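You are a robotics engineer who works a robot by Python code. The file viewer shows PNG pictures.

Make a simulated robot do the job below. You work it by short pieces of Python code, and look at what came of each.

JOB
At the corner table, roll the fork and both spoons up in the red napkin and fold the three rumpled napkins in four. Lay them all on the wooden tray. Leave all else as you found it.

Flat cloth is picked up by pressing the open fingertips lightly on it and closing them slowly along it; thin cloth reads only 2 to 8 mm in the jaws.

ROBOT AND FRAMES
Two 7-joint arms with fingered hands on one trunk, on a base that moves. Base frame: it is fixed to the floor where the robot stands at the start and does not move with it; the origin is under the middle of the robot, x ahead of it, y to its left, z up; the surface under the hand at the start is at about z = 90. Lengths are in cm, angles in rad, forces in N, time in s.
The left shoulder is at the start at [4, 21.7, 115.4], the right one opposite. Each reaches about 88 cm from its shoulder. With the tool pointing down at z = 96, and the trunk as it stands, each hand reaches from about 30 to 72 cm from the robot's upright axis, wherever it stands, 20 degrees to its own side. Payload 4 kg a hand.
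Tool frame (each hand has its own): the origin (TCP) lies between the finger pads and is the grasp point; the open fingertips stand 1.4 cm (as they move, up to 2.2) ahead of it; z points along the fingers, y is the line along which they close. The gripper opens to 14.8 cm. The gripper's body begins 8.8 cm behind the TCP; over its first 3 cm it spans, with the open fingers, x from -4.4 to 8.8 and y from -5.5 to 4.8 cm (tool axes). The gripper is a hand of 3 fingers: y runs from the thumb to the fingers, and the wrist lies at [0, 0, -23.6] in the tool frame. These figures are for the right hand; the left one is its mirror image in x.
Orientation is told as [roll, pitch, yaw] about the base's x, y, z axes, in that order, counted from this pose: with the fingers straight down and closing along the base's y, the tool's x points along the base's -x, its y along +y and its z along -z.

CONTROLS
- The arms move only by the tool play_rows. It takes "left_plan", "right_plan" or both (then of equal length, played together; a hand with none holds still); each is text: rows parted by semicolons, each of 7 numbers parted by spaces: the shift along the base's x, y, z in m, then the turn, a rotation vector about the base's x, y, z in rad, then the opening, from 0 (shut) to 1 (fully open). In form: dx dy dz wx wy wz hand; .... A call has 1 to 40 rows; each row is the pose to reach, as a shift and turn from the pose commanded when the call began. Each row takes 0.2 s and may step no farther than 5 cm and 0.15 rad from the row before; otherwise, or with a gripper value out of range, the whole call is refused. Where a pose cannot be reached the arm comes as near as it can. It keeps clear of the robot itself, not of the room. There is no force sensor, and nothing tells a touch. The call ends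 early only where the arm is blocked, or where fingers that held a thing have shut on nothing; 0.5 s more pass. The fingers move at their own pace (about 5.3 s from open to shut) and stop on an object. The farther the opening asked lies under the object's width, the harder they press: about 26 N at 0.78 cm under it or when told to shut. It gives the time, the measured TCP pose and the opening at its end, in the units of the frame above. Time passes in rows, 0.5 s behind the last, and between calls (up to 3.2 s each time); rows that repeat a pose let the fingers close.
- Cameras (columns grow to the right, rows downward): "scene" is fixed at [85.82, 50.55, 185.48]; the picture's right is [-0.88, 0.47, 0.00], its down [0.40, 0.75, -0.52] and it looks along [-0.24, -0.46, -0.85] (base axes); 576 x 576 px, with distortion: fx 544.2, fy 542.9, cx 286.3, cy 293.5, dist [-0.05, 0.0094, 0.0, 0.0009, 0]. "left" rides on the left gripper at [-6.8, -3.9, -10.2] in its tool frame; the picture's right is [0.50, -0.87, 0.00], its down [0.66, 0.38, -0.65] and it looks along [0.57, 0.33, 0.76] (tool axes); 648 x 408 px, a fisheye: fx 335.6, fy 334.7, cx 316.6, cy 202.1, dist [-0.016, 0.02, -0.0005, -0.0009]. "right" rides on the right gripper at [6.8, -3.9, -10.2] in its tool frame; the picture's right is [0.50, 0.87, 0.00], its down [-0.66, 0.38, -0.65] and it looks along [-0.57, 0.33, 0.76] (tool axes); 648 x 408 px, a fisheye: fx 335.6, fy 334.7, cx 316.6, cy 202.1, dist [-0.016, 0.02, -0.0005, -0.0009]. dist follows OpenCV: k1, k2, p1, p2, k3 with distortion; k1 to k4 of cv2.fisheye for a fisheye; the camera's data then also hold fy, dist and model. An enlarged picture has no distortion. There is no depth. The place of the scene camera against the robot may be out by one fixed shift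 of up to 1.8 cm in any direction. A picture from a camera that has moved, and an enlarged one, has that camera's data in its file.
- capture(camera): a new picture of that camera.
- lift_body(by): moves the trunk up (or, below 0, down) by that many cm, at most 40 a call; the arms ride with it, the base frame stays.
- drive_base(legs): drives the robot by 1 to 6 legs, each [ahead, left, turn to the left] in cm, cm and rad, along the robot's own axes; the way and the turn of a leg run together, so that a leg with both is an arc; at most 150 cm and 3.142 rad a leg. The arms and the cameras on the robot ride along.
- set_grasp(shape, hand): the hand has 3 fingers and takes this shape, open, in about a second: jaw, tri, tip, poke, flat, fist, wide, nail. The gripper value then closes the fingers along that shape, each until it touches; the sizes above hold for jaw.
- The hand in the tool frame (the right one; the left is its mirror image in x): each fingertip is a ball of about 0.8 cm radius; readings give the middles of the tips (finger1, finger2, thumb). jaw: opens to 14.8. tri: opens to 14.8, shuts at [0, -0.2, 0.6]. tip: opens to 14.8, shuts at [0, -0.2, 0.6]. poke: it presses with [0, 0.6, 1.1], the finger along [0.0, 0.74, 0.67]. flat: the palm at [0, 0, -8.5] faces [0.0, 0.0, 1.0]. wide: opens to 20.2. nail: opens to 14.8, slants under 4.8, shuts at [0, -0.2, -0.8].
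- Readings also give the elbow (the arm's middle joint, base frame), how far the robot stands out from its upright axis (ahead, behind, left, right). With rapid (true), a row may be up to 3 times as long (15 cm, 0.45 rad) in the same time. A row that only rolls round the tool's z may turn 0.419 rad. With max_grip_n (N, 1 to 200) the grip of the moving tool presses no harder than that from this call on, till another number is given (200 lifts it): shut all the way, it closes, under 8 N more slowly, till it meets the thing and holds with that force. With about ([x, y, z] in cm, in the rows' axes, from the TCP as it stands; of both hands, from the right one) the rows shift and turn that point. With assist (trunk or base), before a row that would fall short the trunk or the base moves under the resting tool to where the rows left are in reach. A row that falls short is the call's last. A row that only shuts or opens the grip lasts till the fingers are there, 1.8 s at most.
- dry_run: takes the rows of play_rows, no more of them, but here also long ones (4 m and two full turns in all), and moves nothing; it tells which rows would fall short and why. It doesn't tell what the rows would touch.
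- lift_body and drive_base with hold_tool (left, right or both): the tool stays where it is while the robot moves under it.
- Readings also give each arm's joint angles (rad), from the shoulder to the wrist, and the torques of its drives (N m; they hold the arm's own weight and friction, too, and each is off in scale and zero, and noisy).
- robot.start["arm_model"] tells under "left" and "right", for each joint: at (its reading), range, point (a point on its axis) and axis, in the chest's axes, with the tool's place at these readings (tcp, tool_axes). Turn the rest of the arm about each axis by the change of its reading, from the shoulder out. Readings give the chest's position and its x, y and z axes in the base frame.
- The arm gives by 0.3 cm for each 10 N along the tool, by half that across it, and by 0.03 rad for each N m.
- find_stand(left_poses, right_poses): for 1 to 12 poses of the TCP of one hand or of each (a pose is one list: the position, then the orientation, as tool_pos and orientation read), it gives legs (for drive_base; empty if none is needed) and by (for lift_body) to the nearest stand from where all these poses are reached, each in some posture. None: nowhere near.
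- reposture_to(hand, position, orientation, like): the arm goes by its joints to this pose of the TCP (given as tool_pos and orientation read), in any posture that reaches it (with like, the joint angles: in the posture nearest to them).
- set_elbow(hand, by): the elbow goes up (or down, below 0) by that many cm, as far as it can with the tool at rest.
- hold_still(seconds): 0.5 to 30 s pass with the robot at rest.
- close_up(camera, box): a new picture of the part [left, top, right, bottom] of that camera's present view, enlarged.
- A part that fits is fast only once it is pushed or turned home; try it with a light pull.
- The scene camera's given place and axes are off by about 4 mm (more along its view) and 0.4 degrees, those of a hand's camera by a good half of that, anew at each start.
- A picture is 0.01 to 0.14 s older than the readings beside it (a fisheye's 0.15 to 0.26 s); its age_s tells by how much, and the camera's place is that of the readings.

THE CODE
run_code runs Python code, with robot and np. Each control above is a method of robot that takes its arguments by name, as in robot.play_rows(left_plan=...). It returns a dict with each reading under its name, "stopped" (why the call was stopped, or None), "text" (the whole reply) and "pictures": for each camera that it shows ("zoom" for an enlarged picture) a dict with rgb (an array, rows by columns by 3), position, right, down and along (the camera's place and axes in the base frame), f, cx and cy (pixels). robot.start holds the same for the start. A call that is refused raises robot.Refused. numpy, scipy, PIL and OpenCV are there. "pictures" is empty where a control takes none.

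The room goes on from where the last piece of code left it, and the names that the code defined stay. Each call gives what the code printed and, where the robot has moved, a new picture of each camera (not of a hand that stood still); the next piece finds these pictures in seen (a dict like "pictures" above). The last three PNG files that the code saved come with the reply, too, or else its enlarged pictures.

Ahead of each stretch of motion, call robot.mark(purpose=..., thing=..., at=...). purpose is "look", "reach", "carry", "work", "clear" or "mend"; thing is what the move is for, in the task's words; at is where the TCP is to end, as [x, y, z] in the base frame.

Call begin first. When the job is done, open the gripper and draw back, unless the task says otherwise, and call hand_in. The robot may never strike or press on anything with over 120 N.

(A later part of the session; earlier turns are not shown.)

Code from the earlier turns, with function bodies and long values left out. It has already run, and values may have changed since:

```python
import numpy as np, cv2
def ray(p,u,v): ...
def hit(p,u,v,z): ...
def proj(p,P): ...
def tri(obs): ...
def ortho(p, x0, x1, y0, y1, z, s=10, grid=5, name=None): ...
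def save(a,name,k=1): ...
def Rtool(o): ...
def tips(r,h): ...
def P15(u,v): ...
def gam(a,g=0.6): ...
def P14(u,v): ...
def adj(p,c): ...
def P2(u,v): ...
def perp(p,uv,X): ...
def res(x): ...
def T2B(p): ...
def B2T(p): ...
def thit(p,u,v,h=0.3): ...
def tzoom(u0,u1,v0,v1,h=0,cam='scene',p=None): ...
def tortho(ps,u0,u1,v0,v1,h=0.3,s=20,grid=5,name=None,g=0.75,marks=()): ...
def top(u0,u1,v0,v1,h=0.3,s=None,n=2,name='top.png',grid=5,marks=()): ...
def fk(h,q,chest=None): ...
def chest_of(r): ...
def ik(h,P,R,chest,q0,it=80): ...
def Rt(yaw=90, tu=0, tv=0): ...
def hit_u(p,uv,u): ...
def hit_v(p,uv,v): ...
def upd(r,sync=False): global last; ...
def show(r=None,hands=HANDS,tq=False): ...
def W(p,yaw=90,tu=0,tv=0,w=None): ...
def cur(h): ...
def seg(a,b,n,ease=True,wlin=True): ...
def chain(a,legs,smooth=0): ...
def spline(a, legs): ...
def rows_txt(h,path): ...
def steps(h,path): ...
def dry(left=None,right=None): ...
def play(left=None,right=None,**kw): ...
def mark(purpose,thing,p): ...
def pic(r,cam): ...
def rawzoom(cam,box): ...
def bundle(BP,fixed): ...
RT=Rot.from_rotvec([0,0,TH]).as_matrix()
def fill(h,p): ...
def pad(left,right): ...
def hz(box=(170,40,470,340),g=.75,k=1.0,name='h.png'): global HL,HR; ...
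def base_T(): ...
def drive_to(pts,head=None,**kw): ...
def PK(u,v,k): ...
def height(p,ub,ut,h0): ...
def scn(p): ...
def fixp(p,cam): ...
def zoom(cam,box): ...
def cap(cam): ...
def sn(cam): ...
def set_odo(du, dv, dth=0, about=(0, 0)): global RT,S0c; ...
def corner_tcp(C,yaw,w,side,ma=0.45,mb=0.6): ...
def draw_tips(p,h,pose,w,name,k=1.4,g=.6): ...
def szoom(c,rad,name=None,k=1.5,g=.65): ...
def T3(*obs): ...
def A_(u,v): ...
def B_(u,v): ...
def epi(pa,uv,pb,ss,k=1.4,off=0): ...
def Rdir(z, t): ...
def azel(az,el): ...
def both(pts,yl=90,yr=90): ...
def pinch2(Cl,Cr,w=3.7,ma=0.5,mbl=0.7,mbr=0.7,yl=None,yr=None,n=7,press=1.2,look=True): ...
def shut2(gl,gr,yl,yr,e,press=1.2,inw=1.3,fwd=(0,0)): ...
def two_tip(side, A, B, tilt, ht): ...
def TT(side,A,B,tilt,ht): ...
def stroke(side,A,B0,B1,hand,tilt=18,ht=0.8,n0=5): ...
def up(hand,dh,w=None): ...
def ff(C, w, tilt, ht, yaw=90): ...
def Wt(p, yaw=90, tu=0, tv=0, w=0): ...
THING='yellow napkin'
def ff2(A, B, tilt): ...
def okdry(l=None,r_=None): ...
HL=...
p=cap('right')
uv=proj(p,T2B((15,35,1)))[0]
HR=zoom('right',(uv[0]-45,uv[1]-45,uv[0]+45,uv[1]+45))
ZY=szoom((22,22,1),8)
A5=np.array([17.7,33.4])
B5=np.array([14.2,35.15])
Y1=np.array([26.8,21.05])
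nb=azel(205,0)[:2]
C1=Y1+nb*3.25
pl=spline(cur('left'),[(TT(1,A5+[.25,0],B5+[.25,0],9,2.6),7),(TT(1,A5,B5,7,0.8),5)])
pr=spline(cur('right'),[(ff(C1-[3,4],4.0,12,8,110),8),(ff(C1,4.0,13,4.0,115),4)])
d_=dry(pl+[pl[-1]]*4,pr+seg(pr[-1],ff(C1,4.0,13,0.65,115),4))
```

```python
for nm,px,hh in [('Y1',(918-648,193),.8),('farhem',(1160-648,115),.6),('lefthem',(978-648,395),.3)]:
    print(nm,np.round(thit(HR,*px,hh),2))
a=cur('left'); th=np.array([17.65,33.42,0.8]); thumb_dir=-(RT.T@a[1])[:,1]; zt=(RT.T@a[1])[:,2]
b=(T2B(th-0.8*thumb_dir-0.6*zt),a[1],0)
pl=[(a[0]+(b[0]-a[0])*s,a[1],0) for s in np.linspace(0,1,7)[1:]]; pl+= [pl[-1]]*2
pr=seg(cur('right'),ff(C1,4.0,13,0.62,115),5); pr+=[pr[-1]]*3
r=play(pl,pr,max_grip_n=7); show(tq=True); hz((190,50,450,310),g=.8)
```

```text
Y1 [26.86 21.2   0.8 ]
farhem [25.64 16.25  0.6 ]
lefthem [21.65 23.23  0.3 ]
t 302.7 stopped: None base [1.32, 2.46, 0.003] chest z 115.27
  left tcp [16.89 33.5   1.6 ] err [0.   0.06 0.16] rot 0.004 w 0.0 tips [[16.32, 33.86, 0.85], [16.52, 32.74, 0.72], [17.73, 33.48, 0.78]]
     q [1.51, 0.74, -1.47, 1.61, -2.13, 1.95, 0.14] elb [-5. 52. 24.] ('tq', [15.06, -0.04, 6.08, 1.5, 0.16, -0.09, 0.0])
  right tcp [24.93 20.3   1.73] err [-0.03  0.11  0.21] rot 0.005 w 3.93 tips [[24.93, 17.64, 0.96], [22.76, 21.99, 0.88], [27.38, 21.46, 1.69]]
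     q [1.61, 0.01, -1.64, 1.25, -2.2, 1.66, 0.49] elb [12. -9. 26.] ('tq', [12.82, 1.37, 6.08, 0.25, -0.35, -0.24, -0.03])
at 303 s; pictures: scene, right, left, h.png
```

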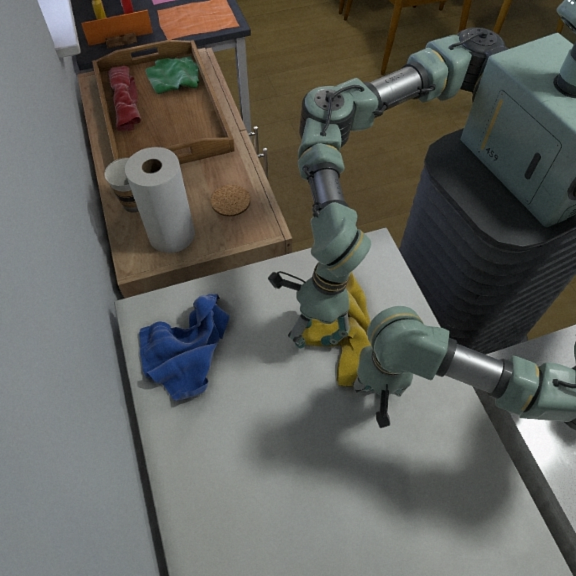

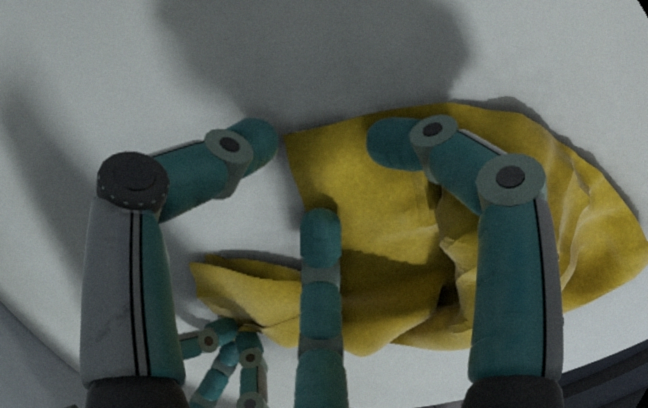

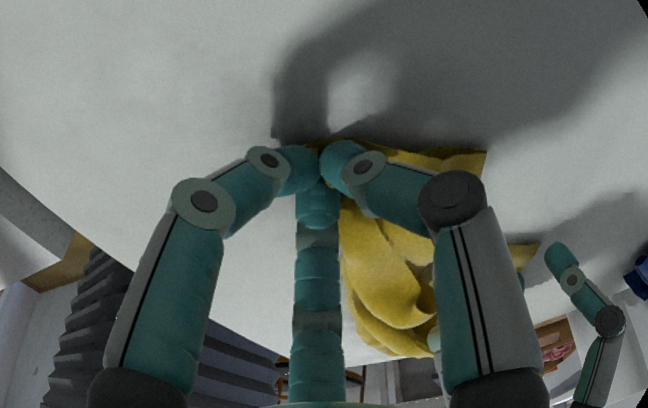

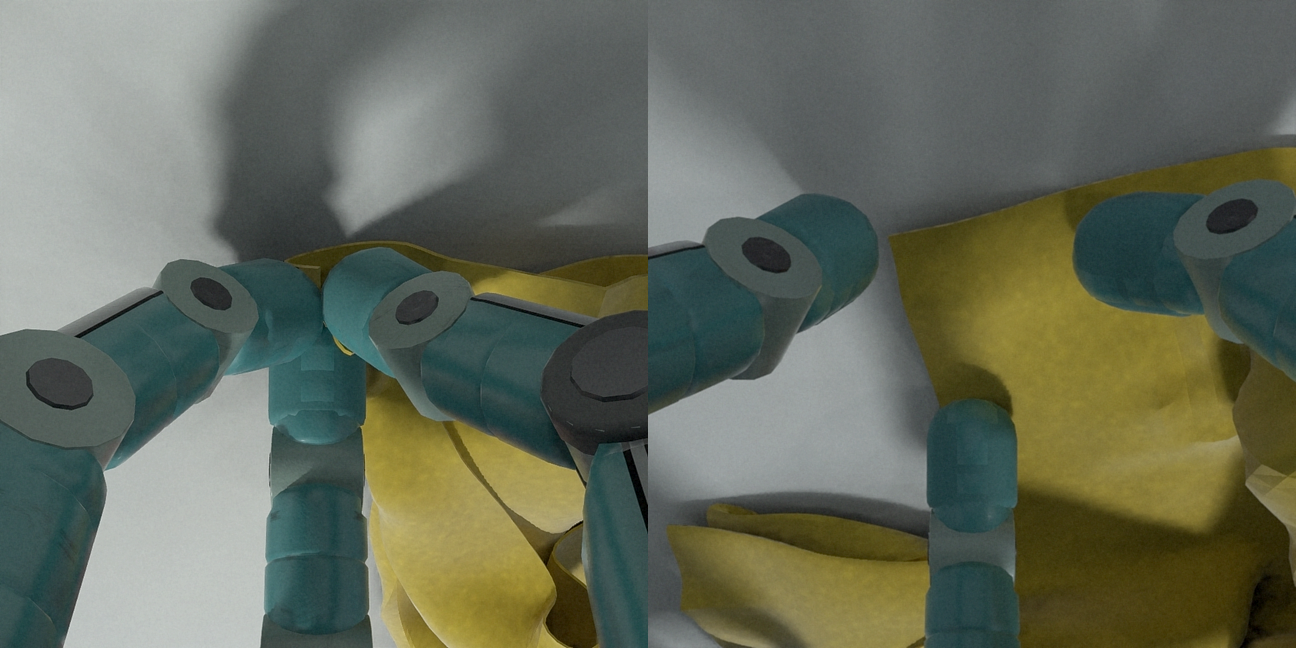

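```python
a=cur('right'); b=ff(C1,0,13,0.62,115)
pr=[(a[0]+(b[0]-a[0])*s,b[1],0) for s in np.linspace(0,1,8)[1:]]; pr+=[pr[-1]]*3
r=play(right=pr,max_grip_n=7); show(hands=('right',))
mark('work',THING,(17,33,6))
r=play(seg(cur('left'),up('left',4),4),seg(cur('right'),up('right',4),4)); show(); hz((190,30,450,290),g=.8)
```

```text
t 305.3 stopped: None base [1.32, 2.46, 0.003] chest z 115.27
  right tcp [23.96 19.99  1.74] err [-0.12  0.21  0.45] rot 0.009 w 0.0 tips [[24.1, 19.41, 0.89], [23.56, 20.55, 0.92], [24.7, 20.38, 1.01]]
     q [1.61, 0.03, -1.64, 1.31, -2.21, 1.66, 0.53] elb [ 12. -10.  26.] 
t 307.0 stopped: None base [1.32, 2.45, 0.003] chest z 115.27
  left tcp [16.87 33.42  5.43] err [-0.02 -0.02 -0.01] rot 0.005 w 0.0 tips [[16.3, 33.79, 4.68], [16.5, 32.67, 4.55], [17.71, 33.41, 4.61]]
     q [1.59, 0.73, -1.48, 1.61, -2.11, 2.02, 0.12] elb [-5. 52. 26.] 
  right tcp [24.09 19.87  5.31] err [0.01 0.09 0.02] rot 0.004 w 0.0 tips [[24.2, 19.22, 4.46], [23.71, 20.5, 4.56], [24.87, 20.24, 4.7]]
     q [1.68, 0.03, -1.62, 1.31, -2.17, 1.71, 0.5] elb [ 12. -10.  29.]
at 308 s; pictures: scene, right, left, h.png
```

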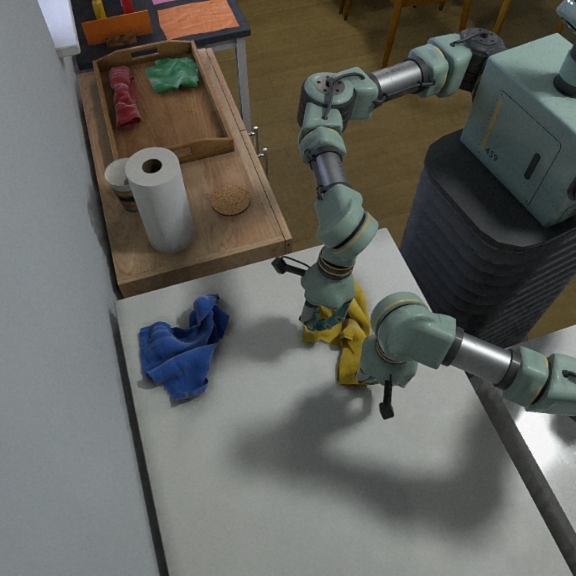

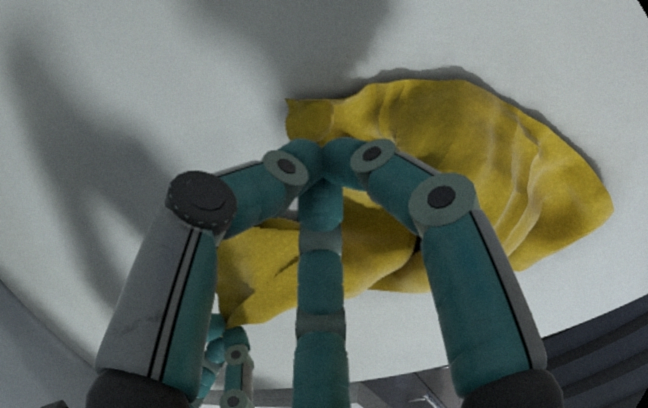

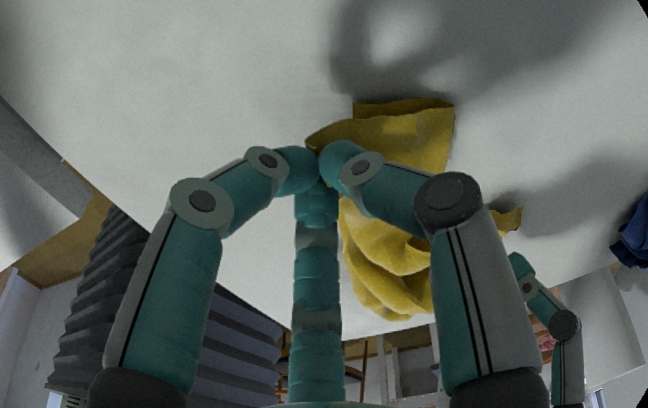

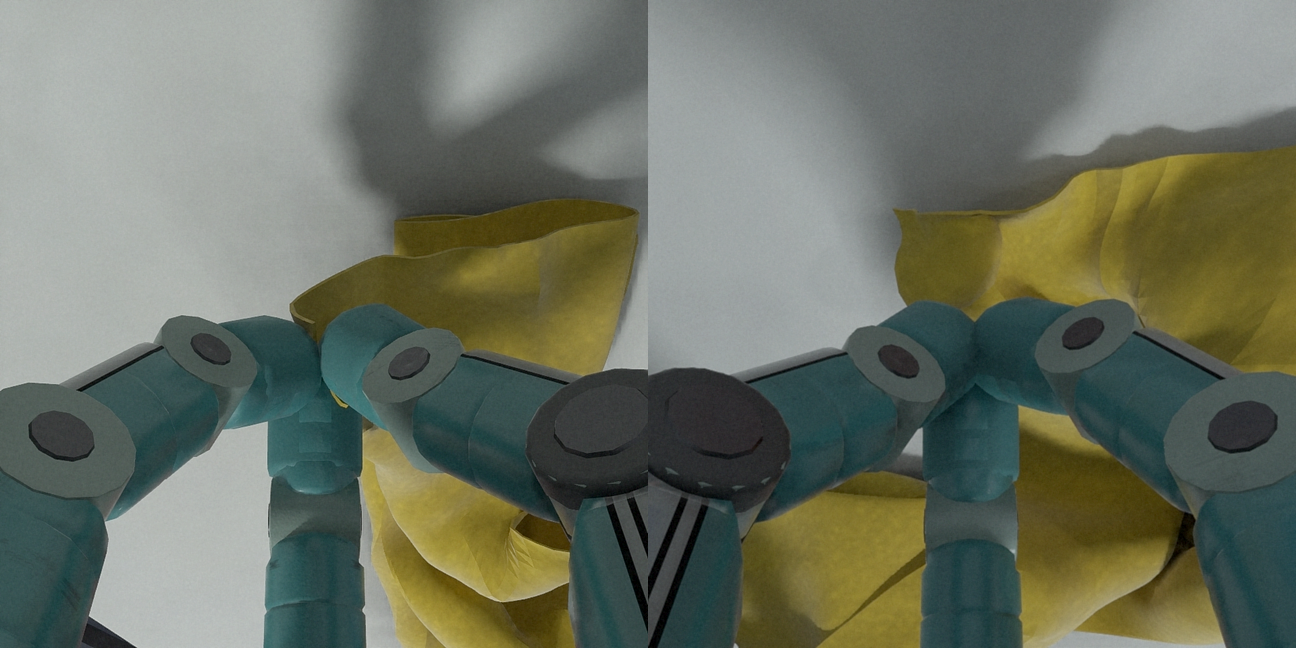

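```python
ZY=szoom((24,20,1),6,name='y.png',k=1.6,g=.75)
HL=zoom('left',(460,160,560,260)); save(gam(HL['rgb'],.7),'hl.png',1.4)
HR=zoom('right',(260,60,400,200)); save(gam(HR['rgb'],.7),'hr.png',1.4)
```

```text
at 309 s; pictures: y.png, hl.png, hr.png
```

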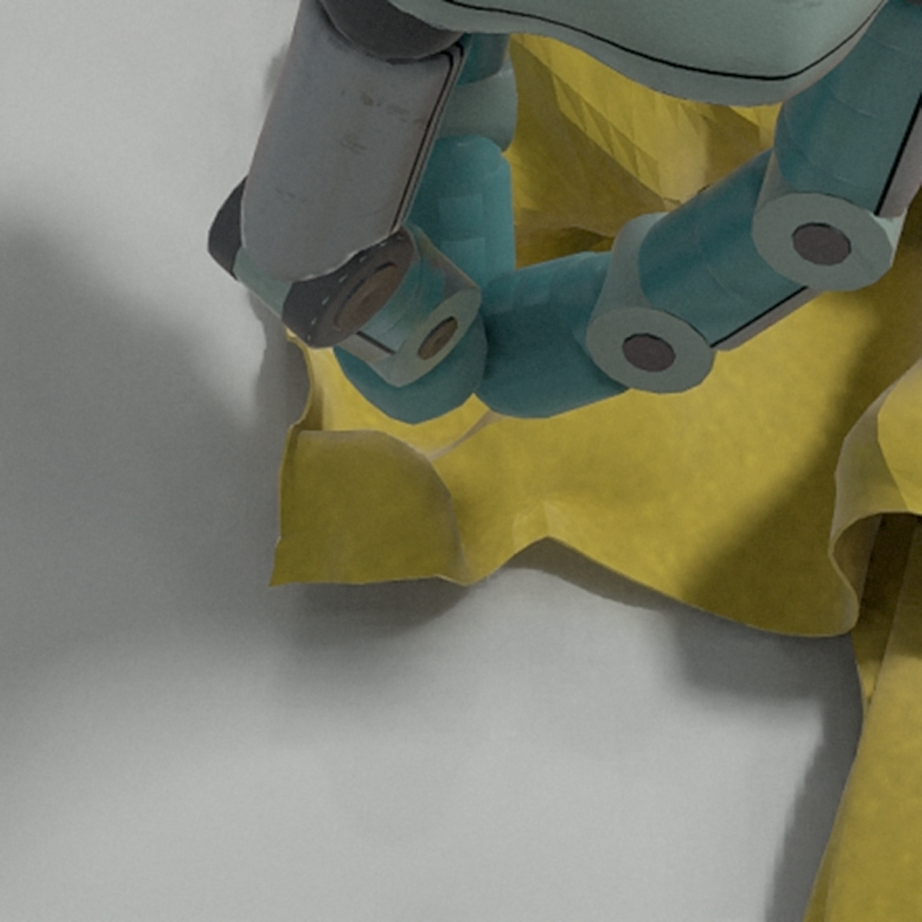

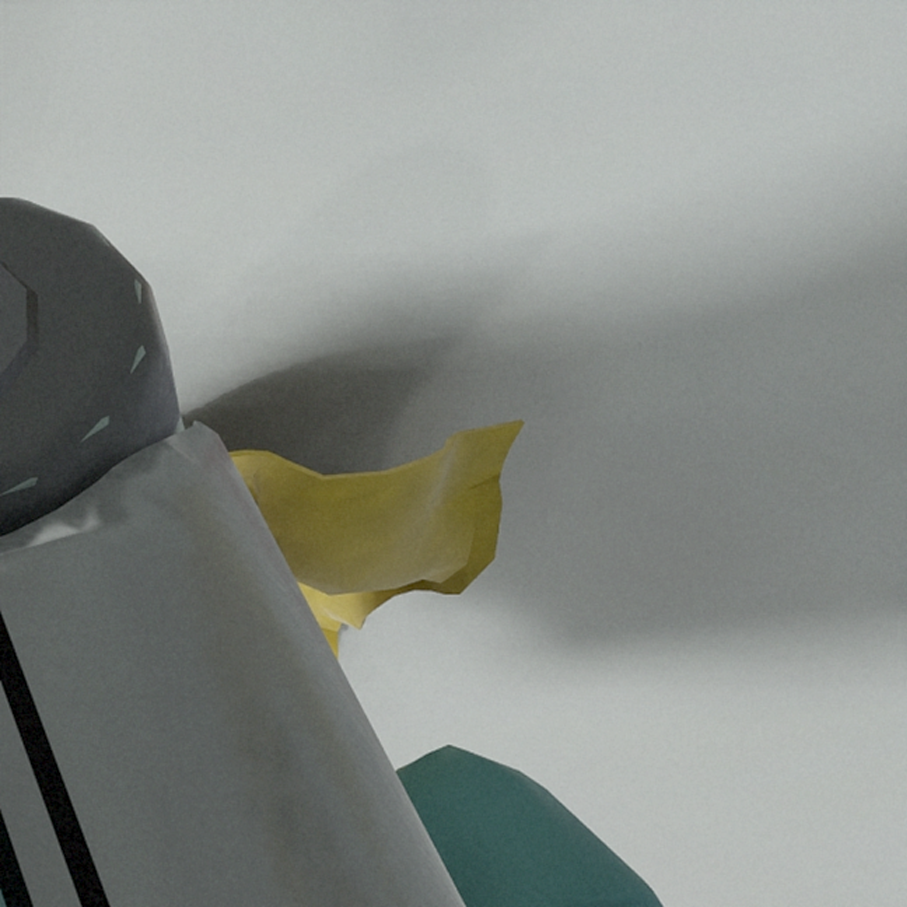

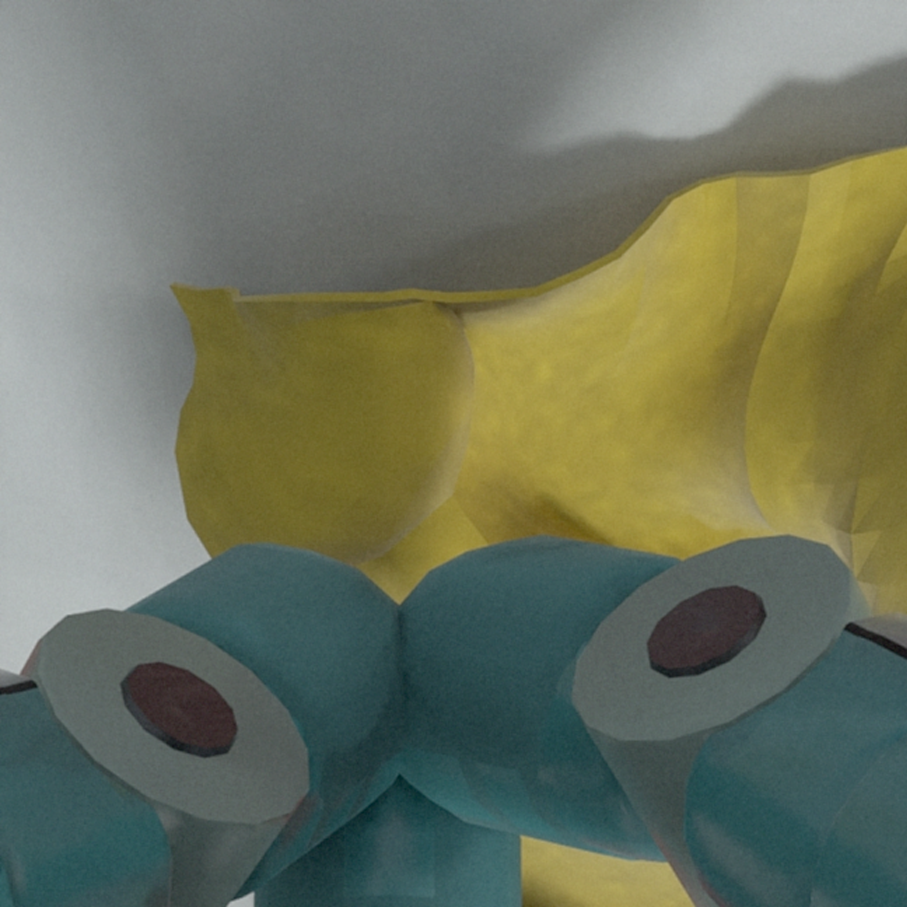

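```python
S=lambda x,y:(ZY,*PK(x,y,1.6)); L_=lambda x,y:(HL,*PK(x,y,1.4)); R_=lambda x,y:(HR,*PK(x,y,1.4))
print('corner',T3(S(272,583),L_(522,420),R_(172,285)))
print('hem peak',T3(S(295,428),L_(458,593),R_(420,292)))
print('crest',T3(S(435,458),R_(455,490)), T3(S(385,432),L_(335,592)))
print('lefthem',T3(S(465,585),L_(260,452)),T3(S(400,578),L_(330,475)))
print('hump2',np.round(thit(*S(547,538),1.0),2))
for px in [(620,255),(700,180),(805,172)]: print(np.round(thit(*R_(*px),0.7),2))
```

```text
corner (array([26.97, 20.94,  0.89]), array([0.1 , 0.12, 0.03]))
hem peak (array([26.07, 19.14,  1.53]), array([0.09, 0.17, 0.11]))
crest (array([24.35, 19.88,  0.94]), array([0.06, 0.06])) (array([25.  , 19.64,  1.52]), array([0.1, 0.1]))
lefthem (array([24.61, 21.76,  0.98]), array([0.05, 0.05])) (array([25.28, 21.4 ,  1.13]), array([0.08, 0.08]))
hump2 [23.33 21.44  1.  ]
[25.29 17.86  0.7 ]
[25.45 17.09  0.7 ]
[25.11 16.42  0.7 ]
at 309 s; pictures: none, as the robot has not moved
```

```python
mark('mend',THING,(23.9,19.25,1.2))
G1=np.array([23.8,19.2])
pr=spline(cur('right'),[(W((*G1,4.2),120,3,2,3.4),6)]); pr+=seg(pr[-1],W((*G1,1.22),120,0,0,3.4),4)
if okdry(None,pr):
    r=play(right=pr); show(hands=('right',),tq=True)
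    HR=zoom('right',(200,50,440,290)); save(gam(HR['rgb'],.7),'hr.png',1.2)
    ZY=szoom((24,20,1),6,name='y.png',k=1.3,g=.75)
```

```text
right 10 rows, max step 0.91 cm 0.031 rad
every row is in reach
right fingertips at the last pose, as now bent (base frame): [[57.8, 9.3, 90.6], [57.4, 10.6, 90.6], [58.6, 10.3, 90.6]]
t 311.2 stopped: None base [1.32, 2.46, 0.003] chest z 115.27
  right tcp [23.83 19.3   1.44] err [0.03 0.1  0.22] rot 0.004 w 3.48 tips [[23.85, 16.89, 0.88], [21.74, 20.54, 0.81], [25.98, 20.59, 0.8]]
     q [1.63, -0.07, -1.69, 1.01, -2.02, 1.8, 0.15] elb [11. -6. 27.] ('tq', [13.2, -0.01, 5.49, -0.48, -0.14, -0.19, -0.08])
at 311 s; pictures: scene, right, hr.png, y.png
```

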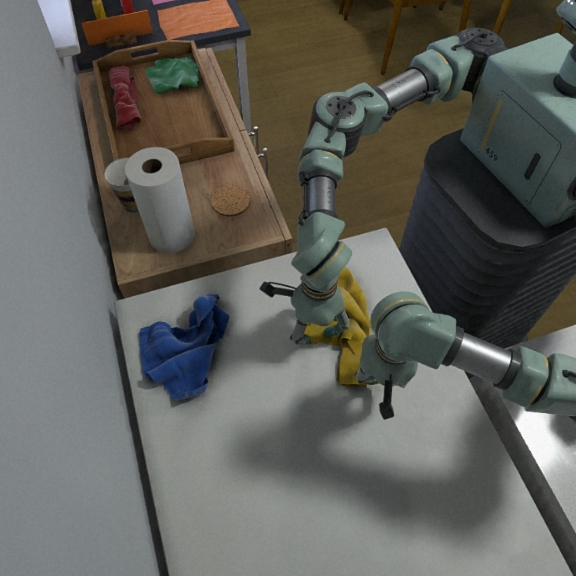

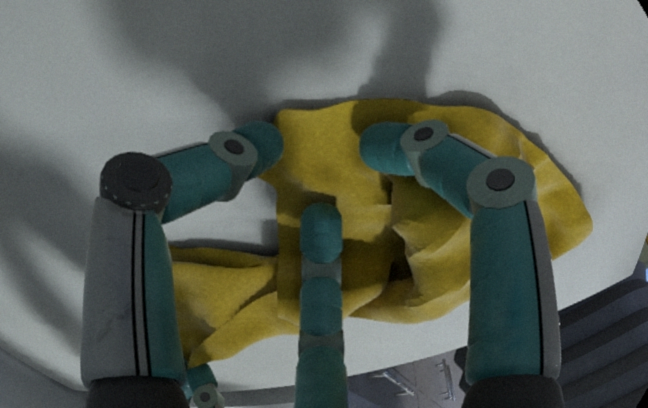

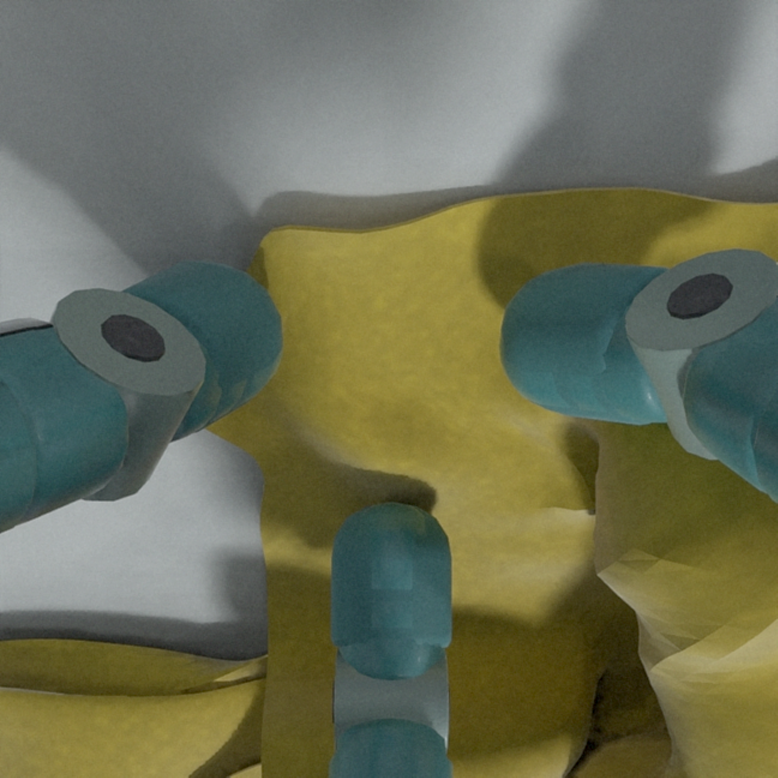

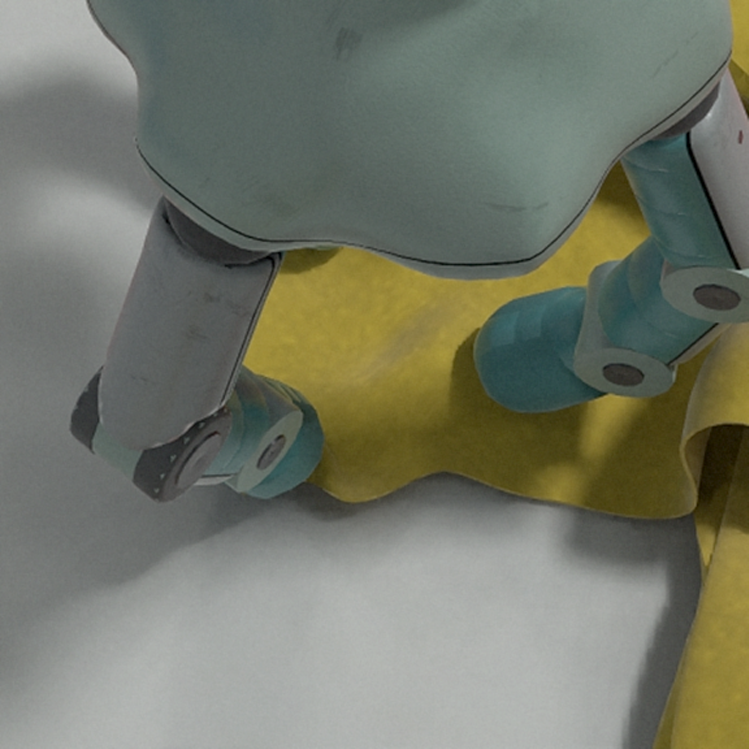

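```python
pr=[W((*G1,1.22),120,0,0,0)]*7
r=play(right=pr,max_grip_n=7); show(hands=('right',))
HR=zoom('right',(200,50,440,290)); save(gam(HR['rgb'],.7),'hr.png',1.2)
r=play(right=seg(cur('right'),W((23,18,6),116,3,0,0),4)); show(hands=('right',))
HR=zoom('right',(200,50,440,290)); save(gam(HR['rgb'],.7),'hr2.png',1.2)
ZY=szoom((22,22,3),10,name='y.png',k=1.3,g=.75)
```

```text
t 314.6 stopped: None base [1.32, 2.46, 0.003] chest z 115.27
  right tcp [23.85 19.36  1.6 ] err [0.05 0.16 0.38] rot 0.007 w 0.0 tips [[23.71, 18.83, 1.1], [23.11, 19.73, 0.91], [24.55, 19.78, 0.87]]
     q [1.63, -0.07, -1.69, 1.01, -2.02, 1.8, 0.15] elb [11. -6. 27.] 
t 315.9 stopped: None base [1.32, 2.46, 0.003] chest z 115.26
  right tcp [23.03 18.07  6.03] err [0.03 0.07 0.03] rot 0.004 w 0.0 tips [[22.9, 17.6, 5.64], [22.21, 18.56, 5.23], [23.73, 18.43, 5.35]]
     q [1.71, -0.01, -1.65, 1.16, -2.06, 1.87, 0.28] elb [12. -8. 30.]
at 316 s; pictures: scene, right, hr.png, hr2.png, y.png
```

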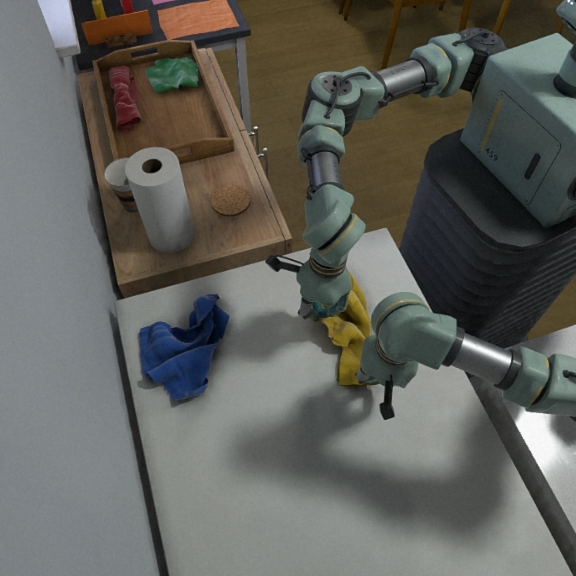

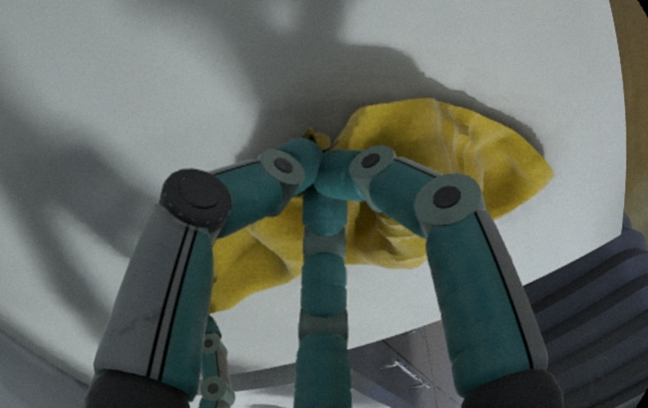

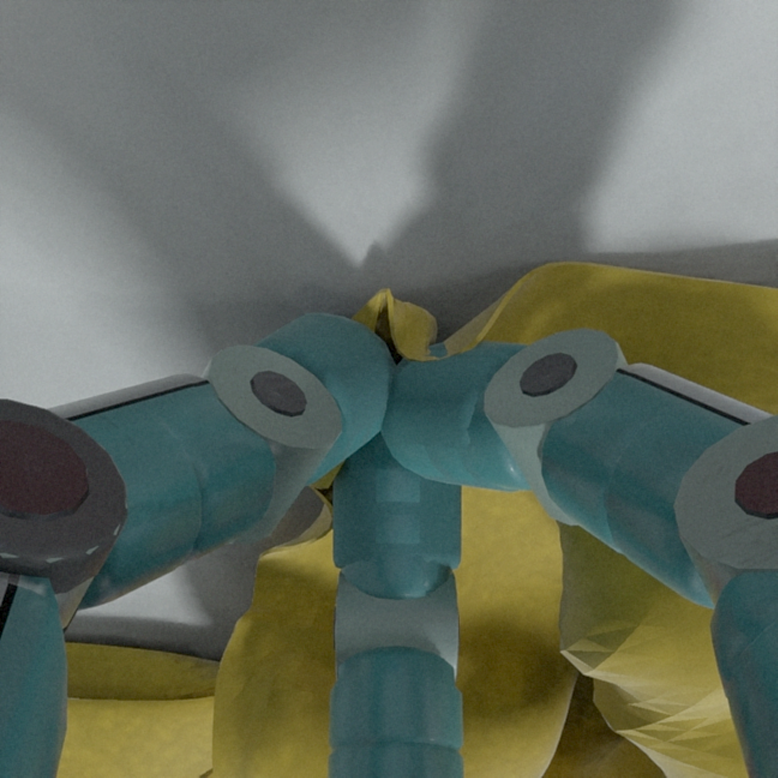

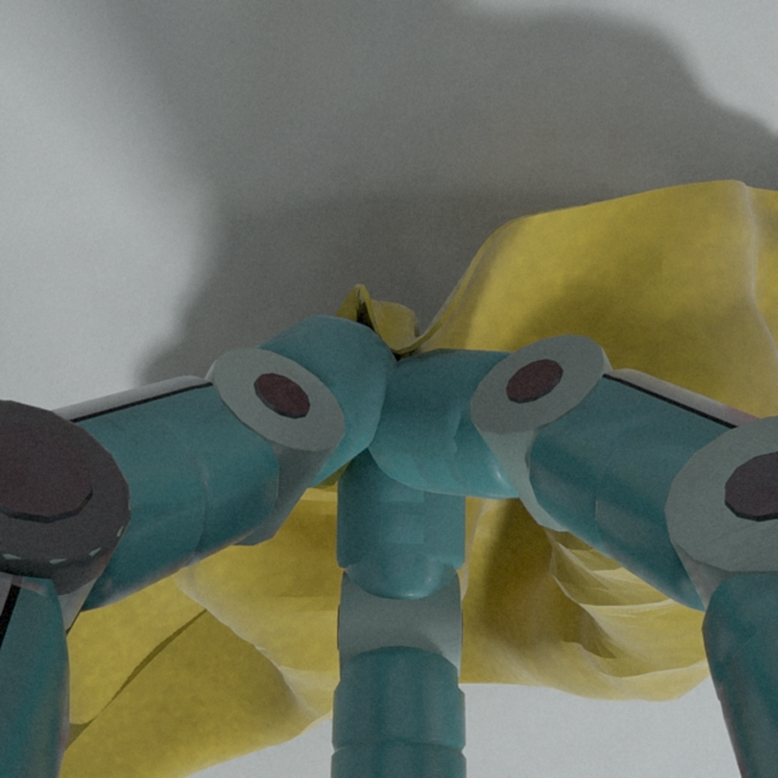

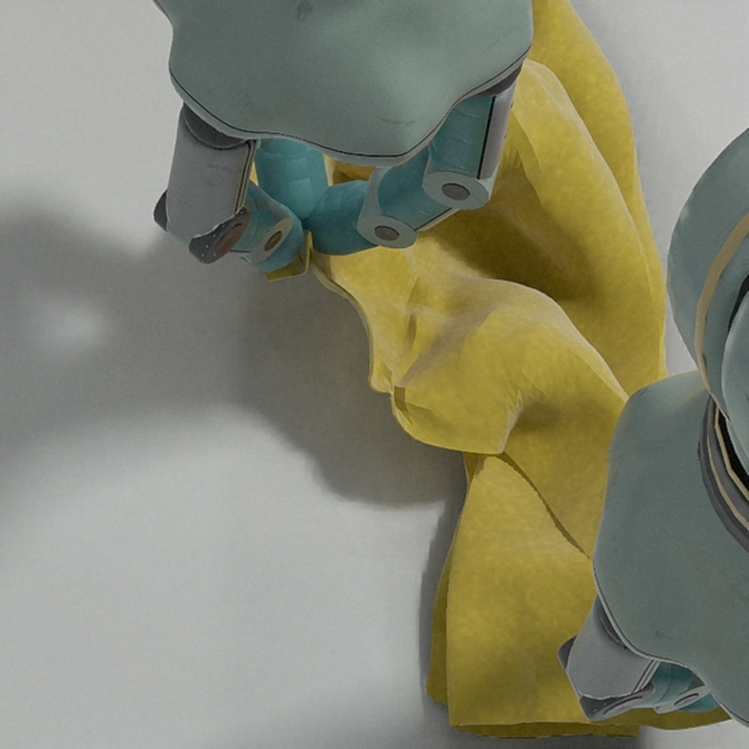

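```python
mark('work',THING,(10,28.5,33))
pl=spline(cur('left'),[(W((17,31.5,15),85,3,0,0),5),(W((14,29.3,26),78,6,0,0),5),(W((9,28.5,33),75,8,0,0),6)])
pr=spline(cur('right'),[(W((19.5,13,15),114,4,0,0),5),(W((14.5,8.3,26),112,6,0,0),5),(W((9,6.7,33),110,8,0,0),6)])
if okdry(pl,pr):
    r=play(pl,pr); show()
    ZY=szoom((9,18,20),20,name='y.png',k=1.6,g=.75); hz((100,0,540,408),g=.75)
```

```text
left 16 rows, max step 2.55 cm 0.043 rad
right 16 rows, max step 2.84 cm 0.010 rad
every row is in reach
left fingertips at the last pose, as now bent (base frame): [[44.6, 22.2, 122.3], [44.3, 21.1, 122.1], [45.7, 21.1, 122.5]]
right fingertips at the last pose, as now bent (base frame): [[41.1, -0.3, 122.7], [40.7, 0.7, 122.3], [42.2, 0.2, 122.5]]
t 319.7 stopped: None base [1.32, 2.46, 0.003] chest z 115.22
  left tcp [ 8.96 28.48 32.99] err [-0.04 -0.02 -0.01] rot 0.005 w 0.0 tips [[8.71, 29.07, 32.21], [8.6, 27.96, 31.95], [10.03, 28.27, 32.46]]
     q [2.23, 0.65, -1.48, 1.7, -2.0, 2.41, -0.19] elb [-10.  49.  44.] 
  right tcp [ 8.94  6.76 32.99] err [-0.06  0.06 -0.01] rot 0.004 w 0.0 tips [[8.8, 6.31, 32.59], [8.26, 7.24, 32.19], [9.73, 7.06, 32.38]]
     q [2.26, 0.28, -1.44, 1.63, -1.85, 2.28, 0.44] elb [  5. -20.  48.]
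at 322 s; pictures: scene, right, left, y.png, h.png
```

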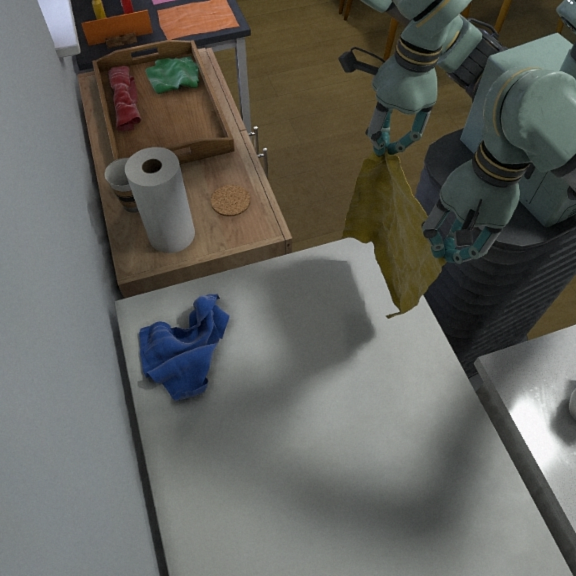

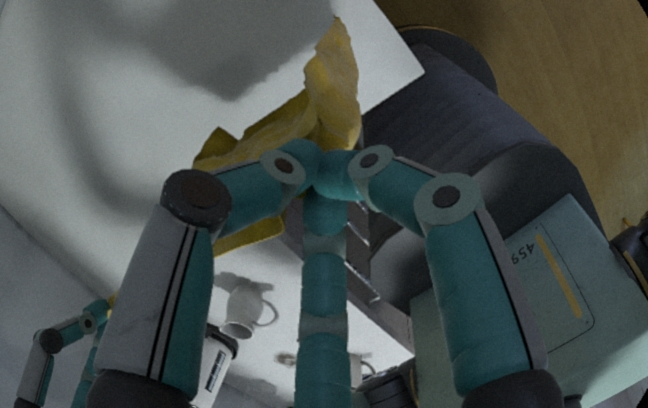

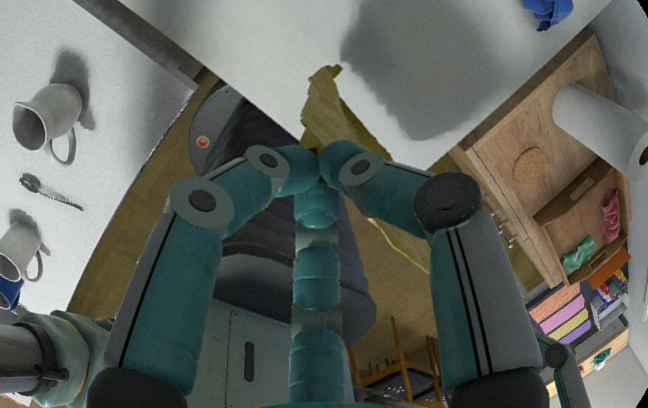

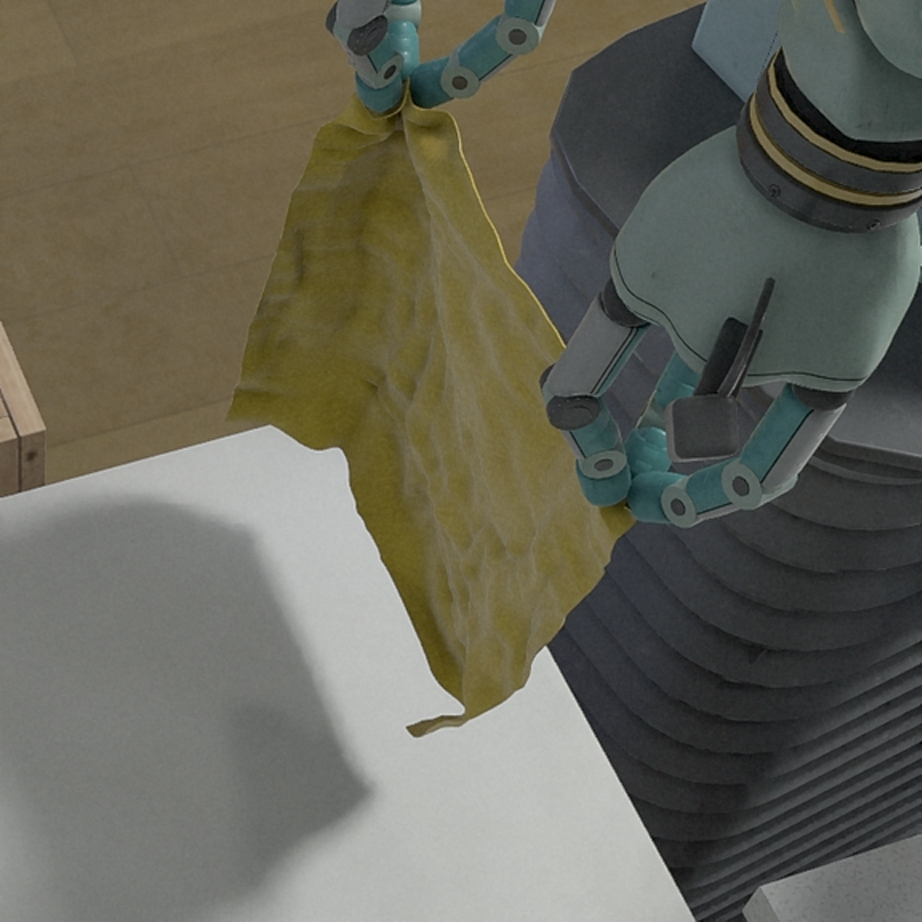

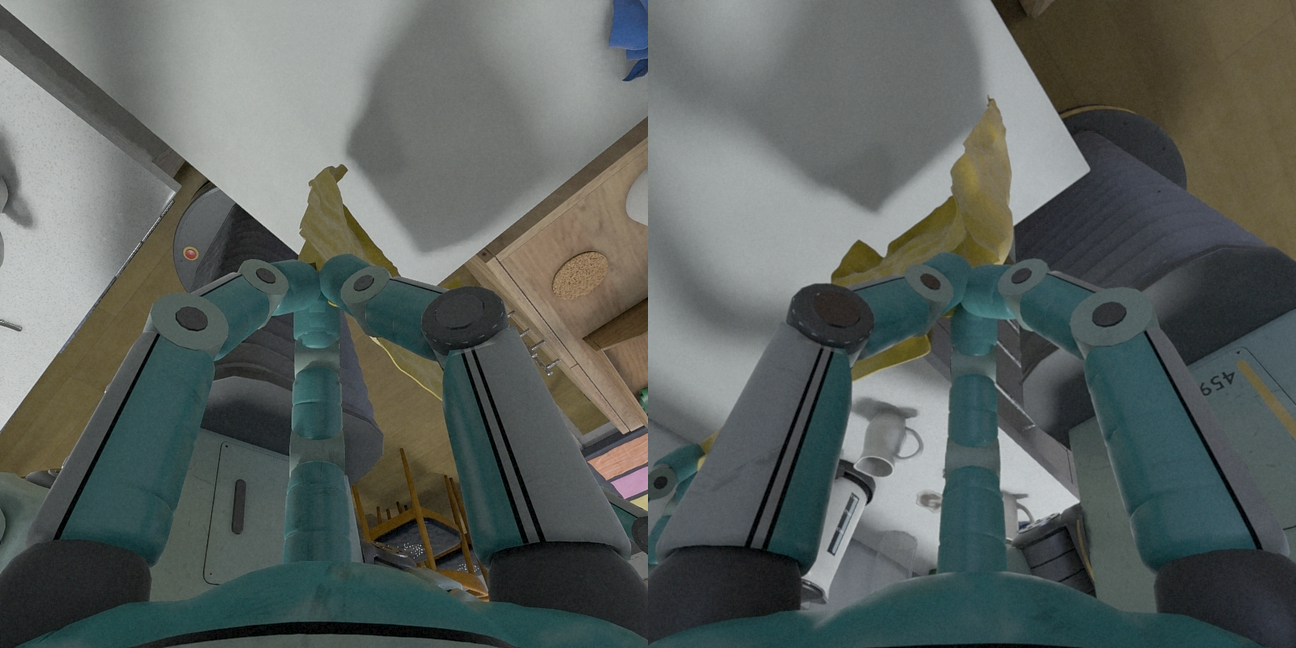

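```python
pl,pr=both([(-2.8,17.6,11.3,29,8,0,0,6),(-3.5,17.6,11.45,15,8,0,0,6),(2,17.6,11.45,9,8,0,0,4),(14,17.6,11.45,7,8,0,0,7),(27.5,17.6,11.45,9.5,10,0,0,9)],yl=78,yr=106)
mark('work',THING,(27.5,29,9.5))
if okdry(pl,pr):
    r=play(pl,pr); show()
    top(-3,33,-1,37,0.3,n=3,name='top.png',grid=2); hz((100,0,540,408),g=.75)
```

```text
left 32 rows, max step 2.86 cm 0.009 rad
right 32 rows, max step 2.86 cm 0.012 rad
every row is in reach
left fingertips at the last pose, as now bent (base frame): [[63.0, 19.8, 98.8], [62.7, 18.7, 98.6], [64.2, 18.7, 99.1]]
right fingertips at the last pose, as now bent (base frame): [[59.3, -3.8, 99.2], [59.0, -2.8, 98.8], [60.4, -3.3, 99.1]]
t 329.9 stopped: None base [1.32, 2.46, 0.003] chest z 115.26
  left tcp [27.47 29.03  9.5 ] err [-0.03 -0.02  0.  ] rot 0.003 w 0.0 tips [[27.21, 29.6, 8.7], [27.14, 28.51, 8.53], [28.57, 28.87, 9.01]]
     q [1.7, 0.5, -1.53, 1.38, -2.2, 1.88, -0.09] elb [ 0. 45. 30.] 
  right tcp [27.48  6.2   9.5 ] err [-0.02  0.05  0.  ] rot 0.001 w 0.0 tips [[27.34, 5.82, 9.24], [26.87, 6.73, 8.68], [28.32, 6.45, 8.93]]
     q [1.8, 0.3, -1.69, 1.45, -2.09, 1.81, 0.46] elb [ 12. -20.  33.]
at 330 s; pictures: scene, right, left, top.png, h.png
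```

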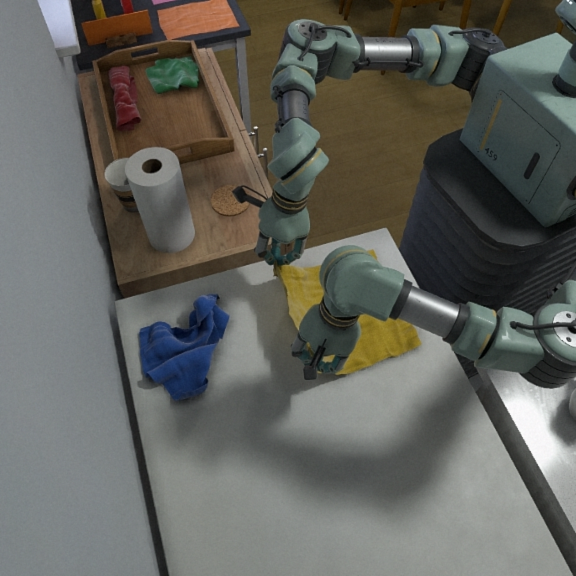

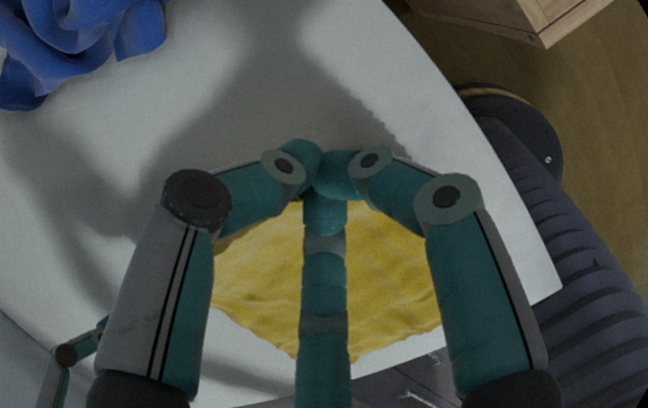

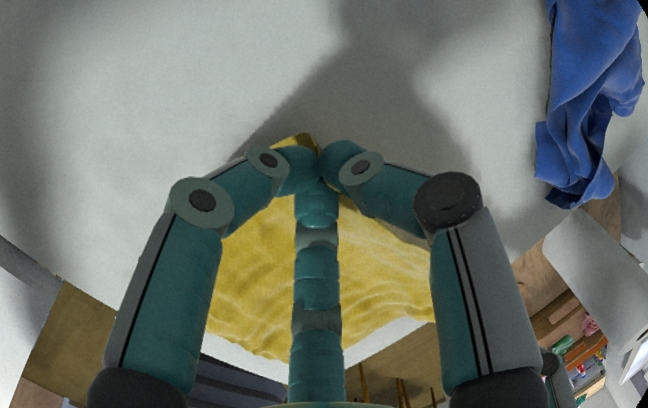

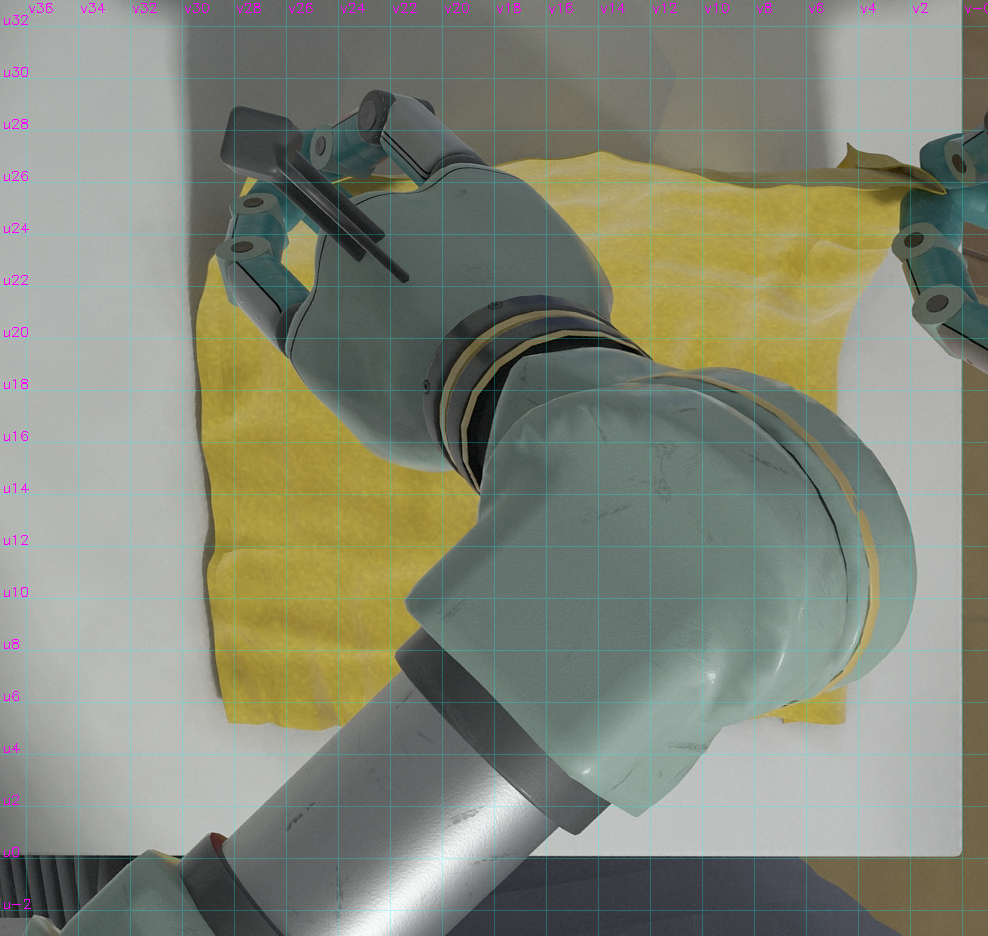

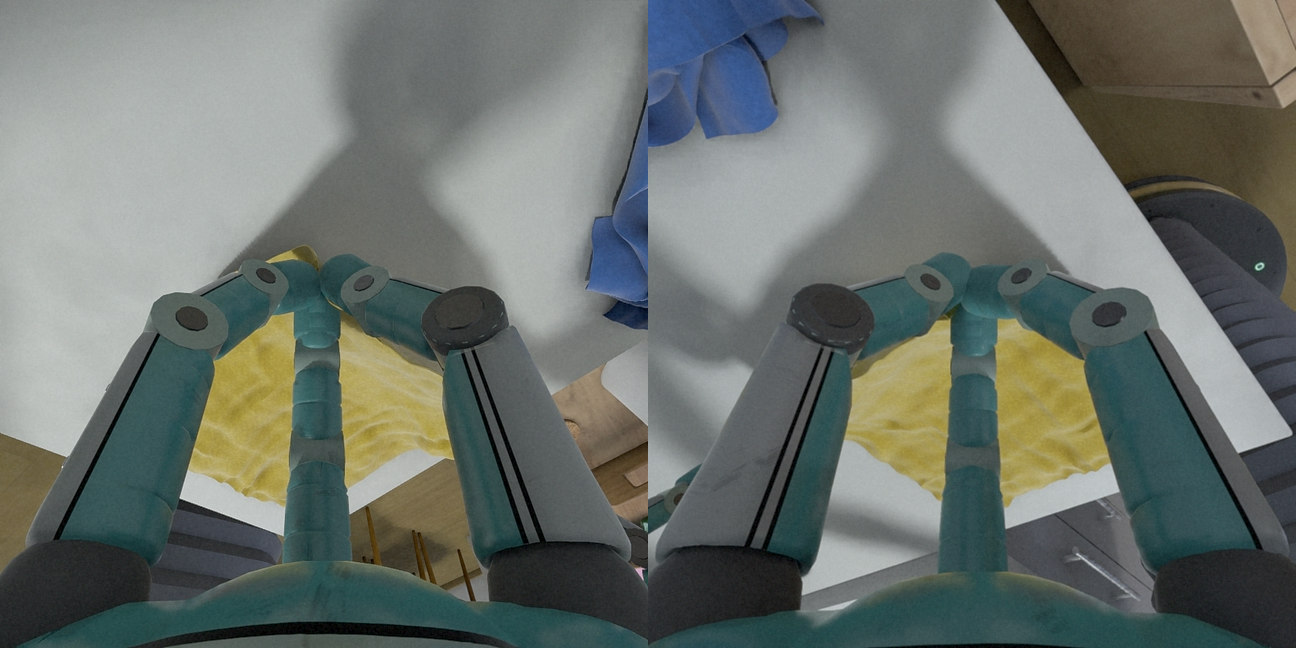

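```python
ZY=szoom((11,28,0),8,name='y.png',k=1.6,g=.9)
ZY2=szoom((6,6,0),5,name='y2.png',k=1.3,g=.9)
hz((200,170,460,350),g=.9)
```

```text
at 330 s; pictures: y.png, y2.png, h.png
```

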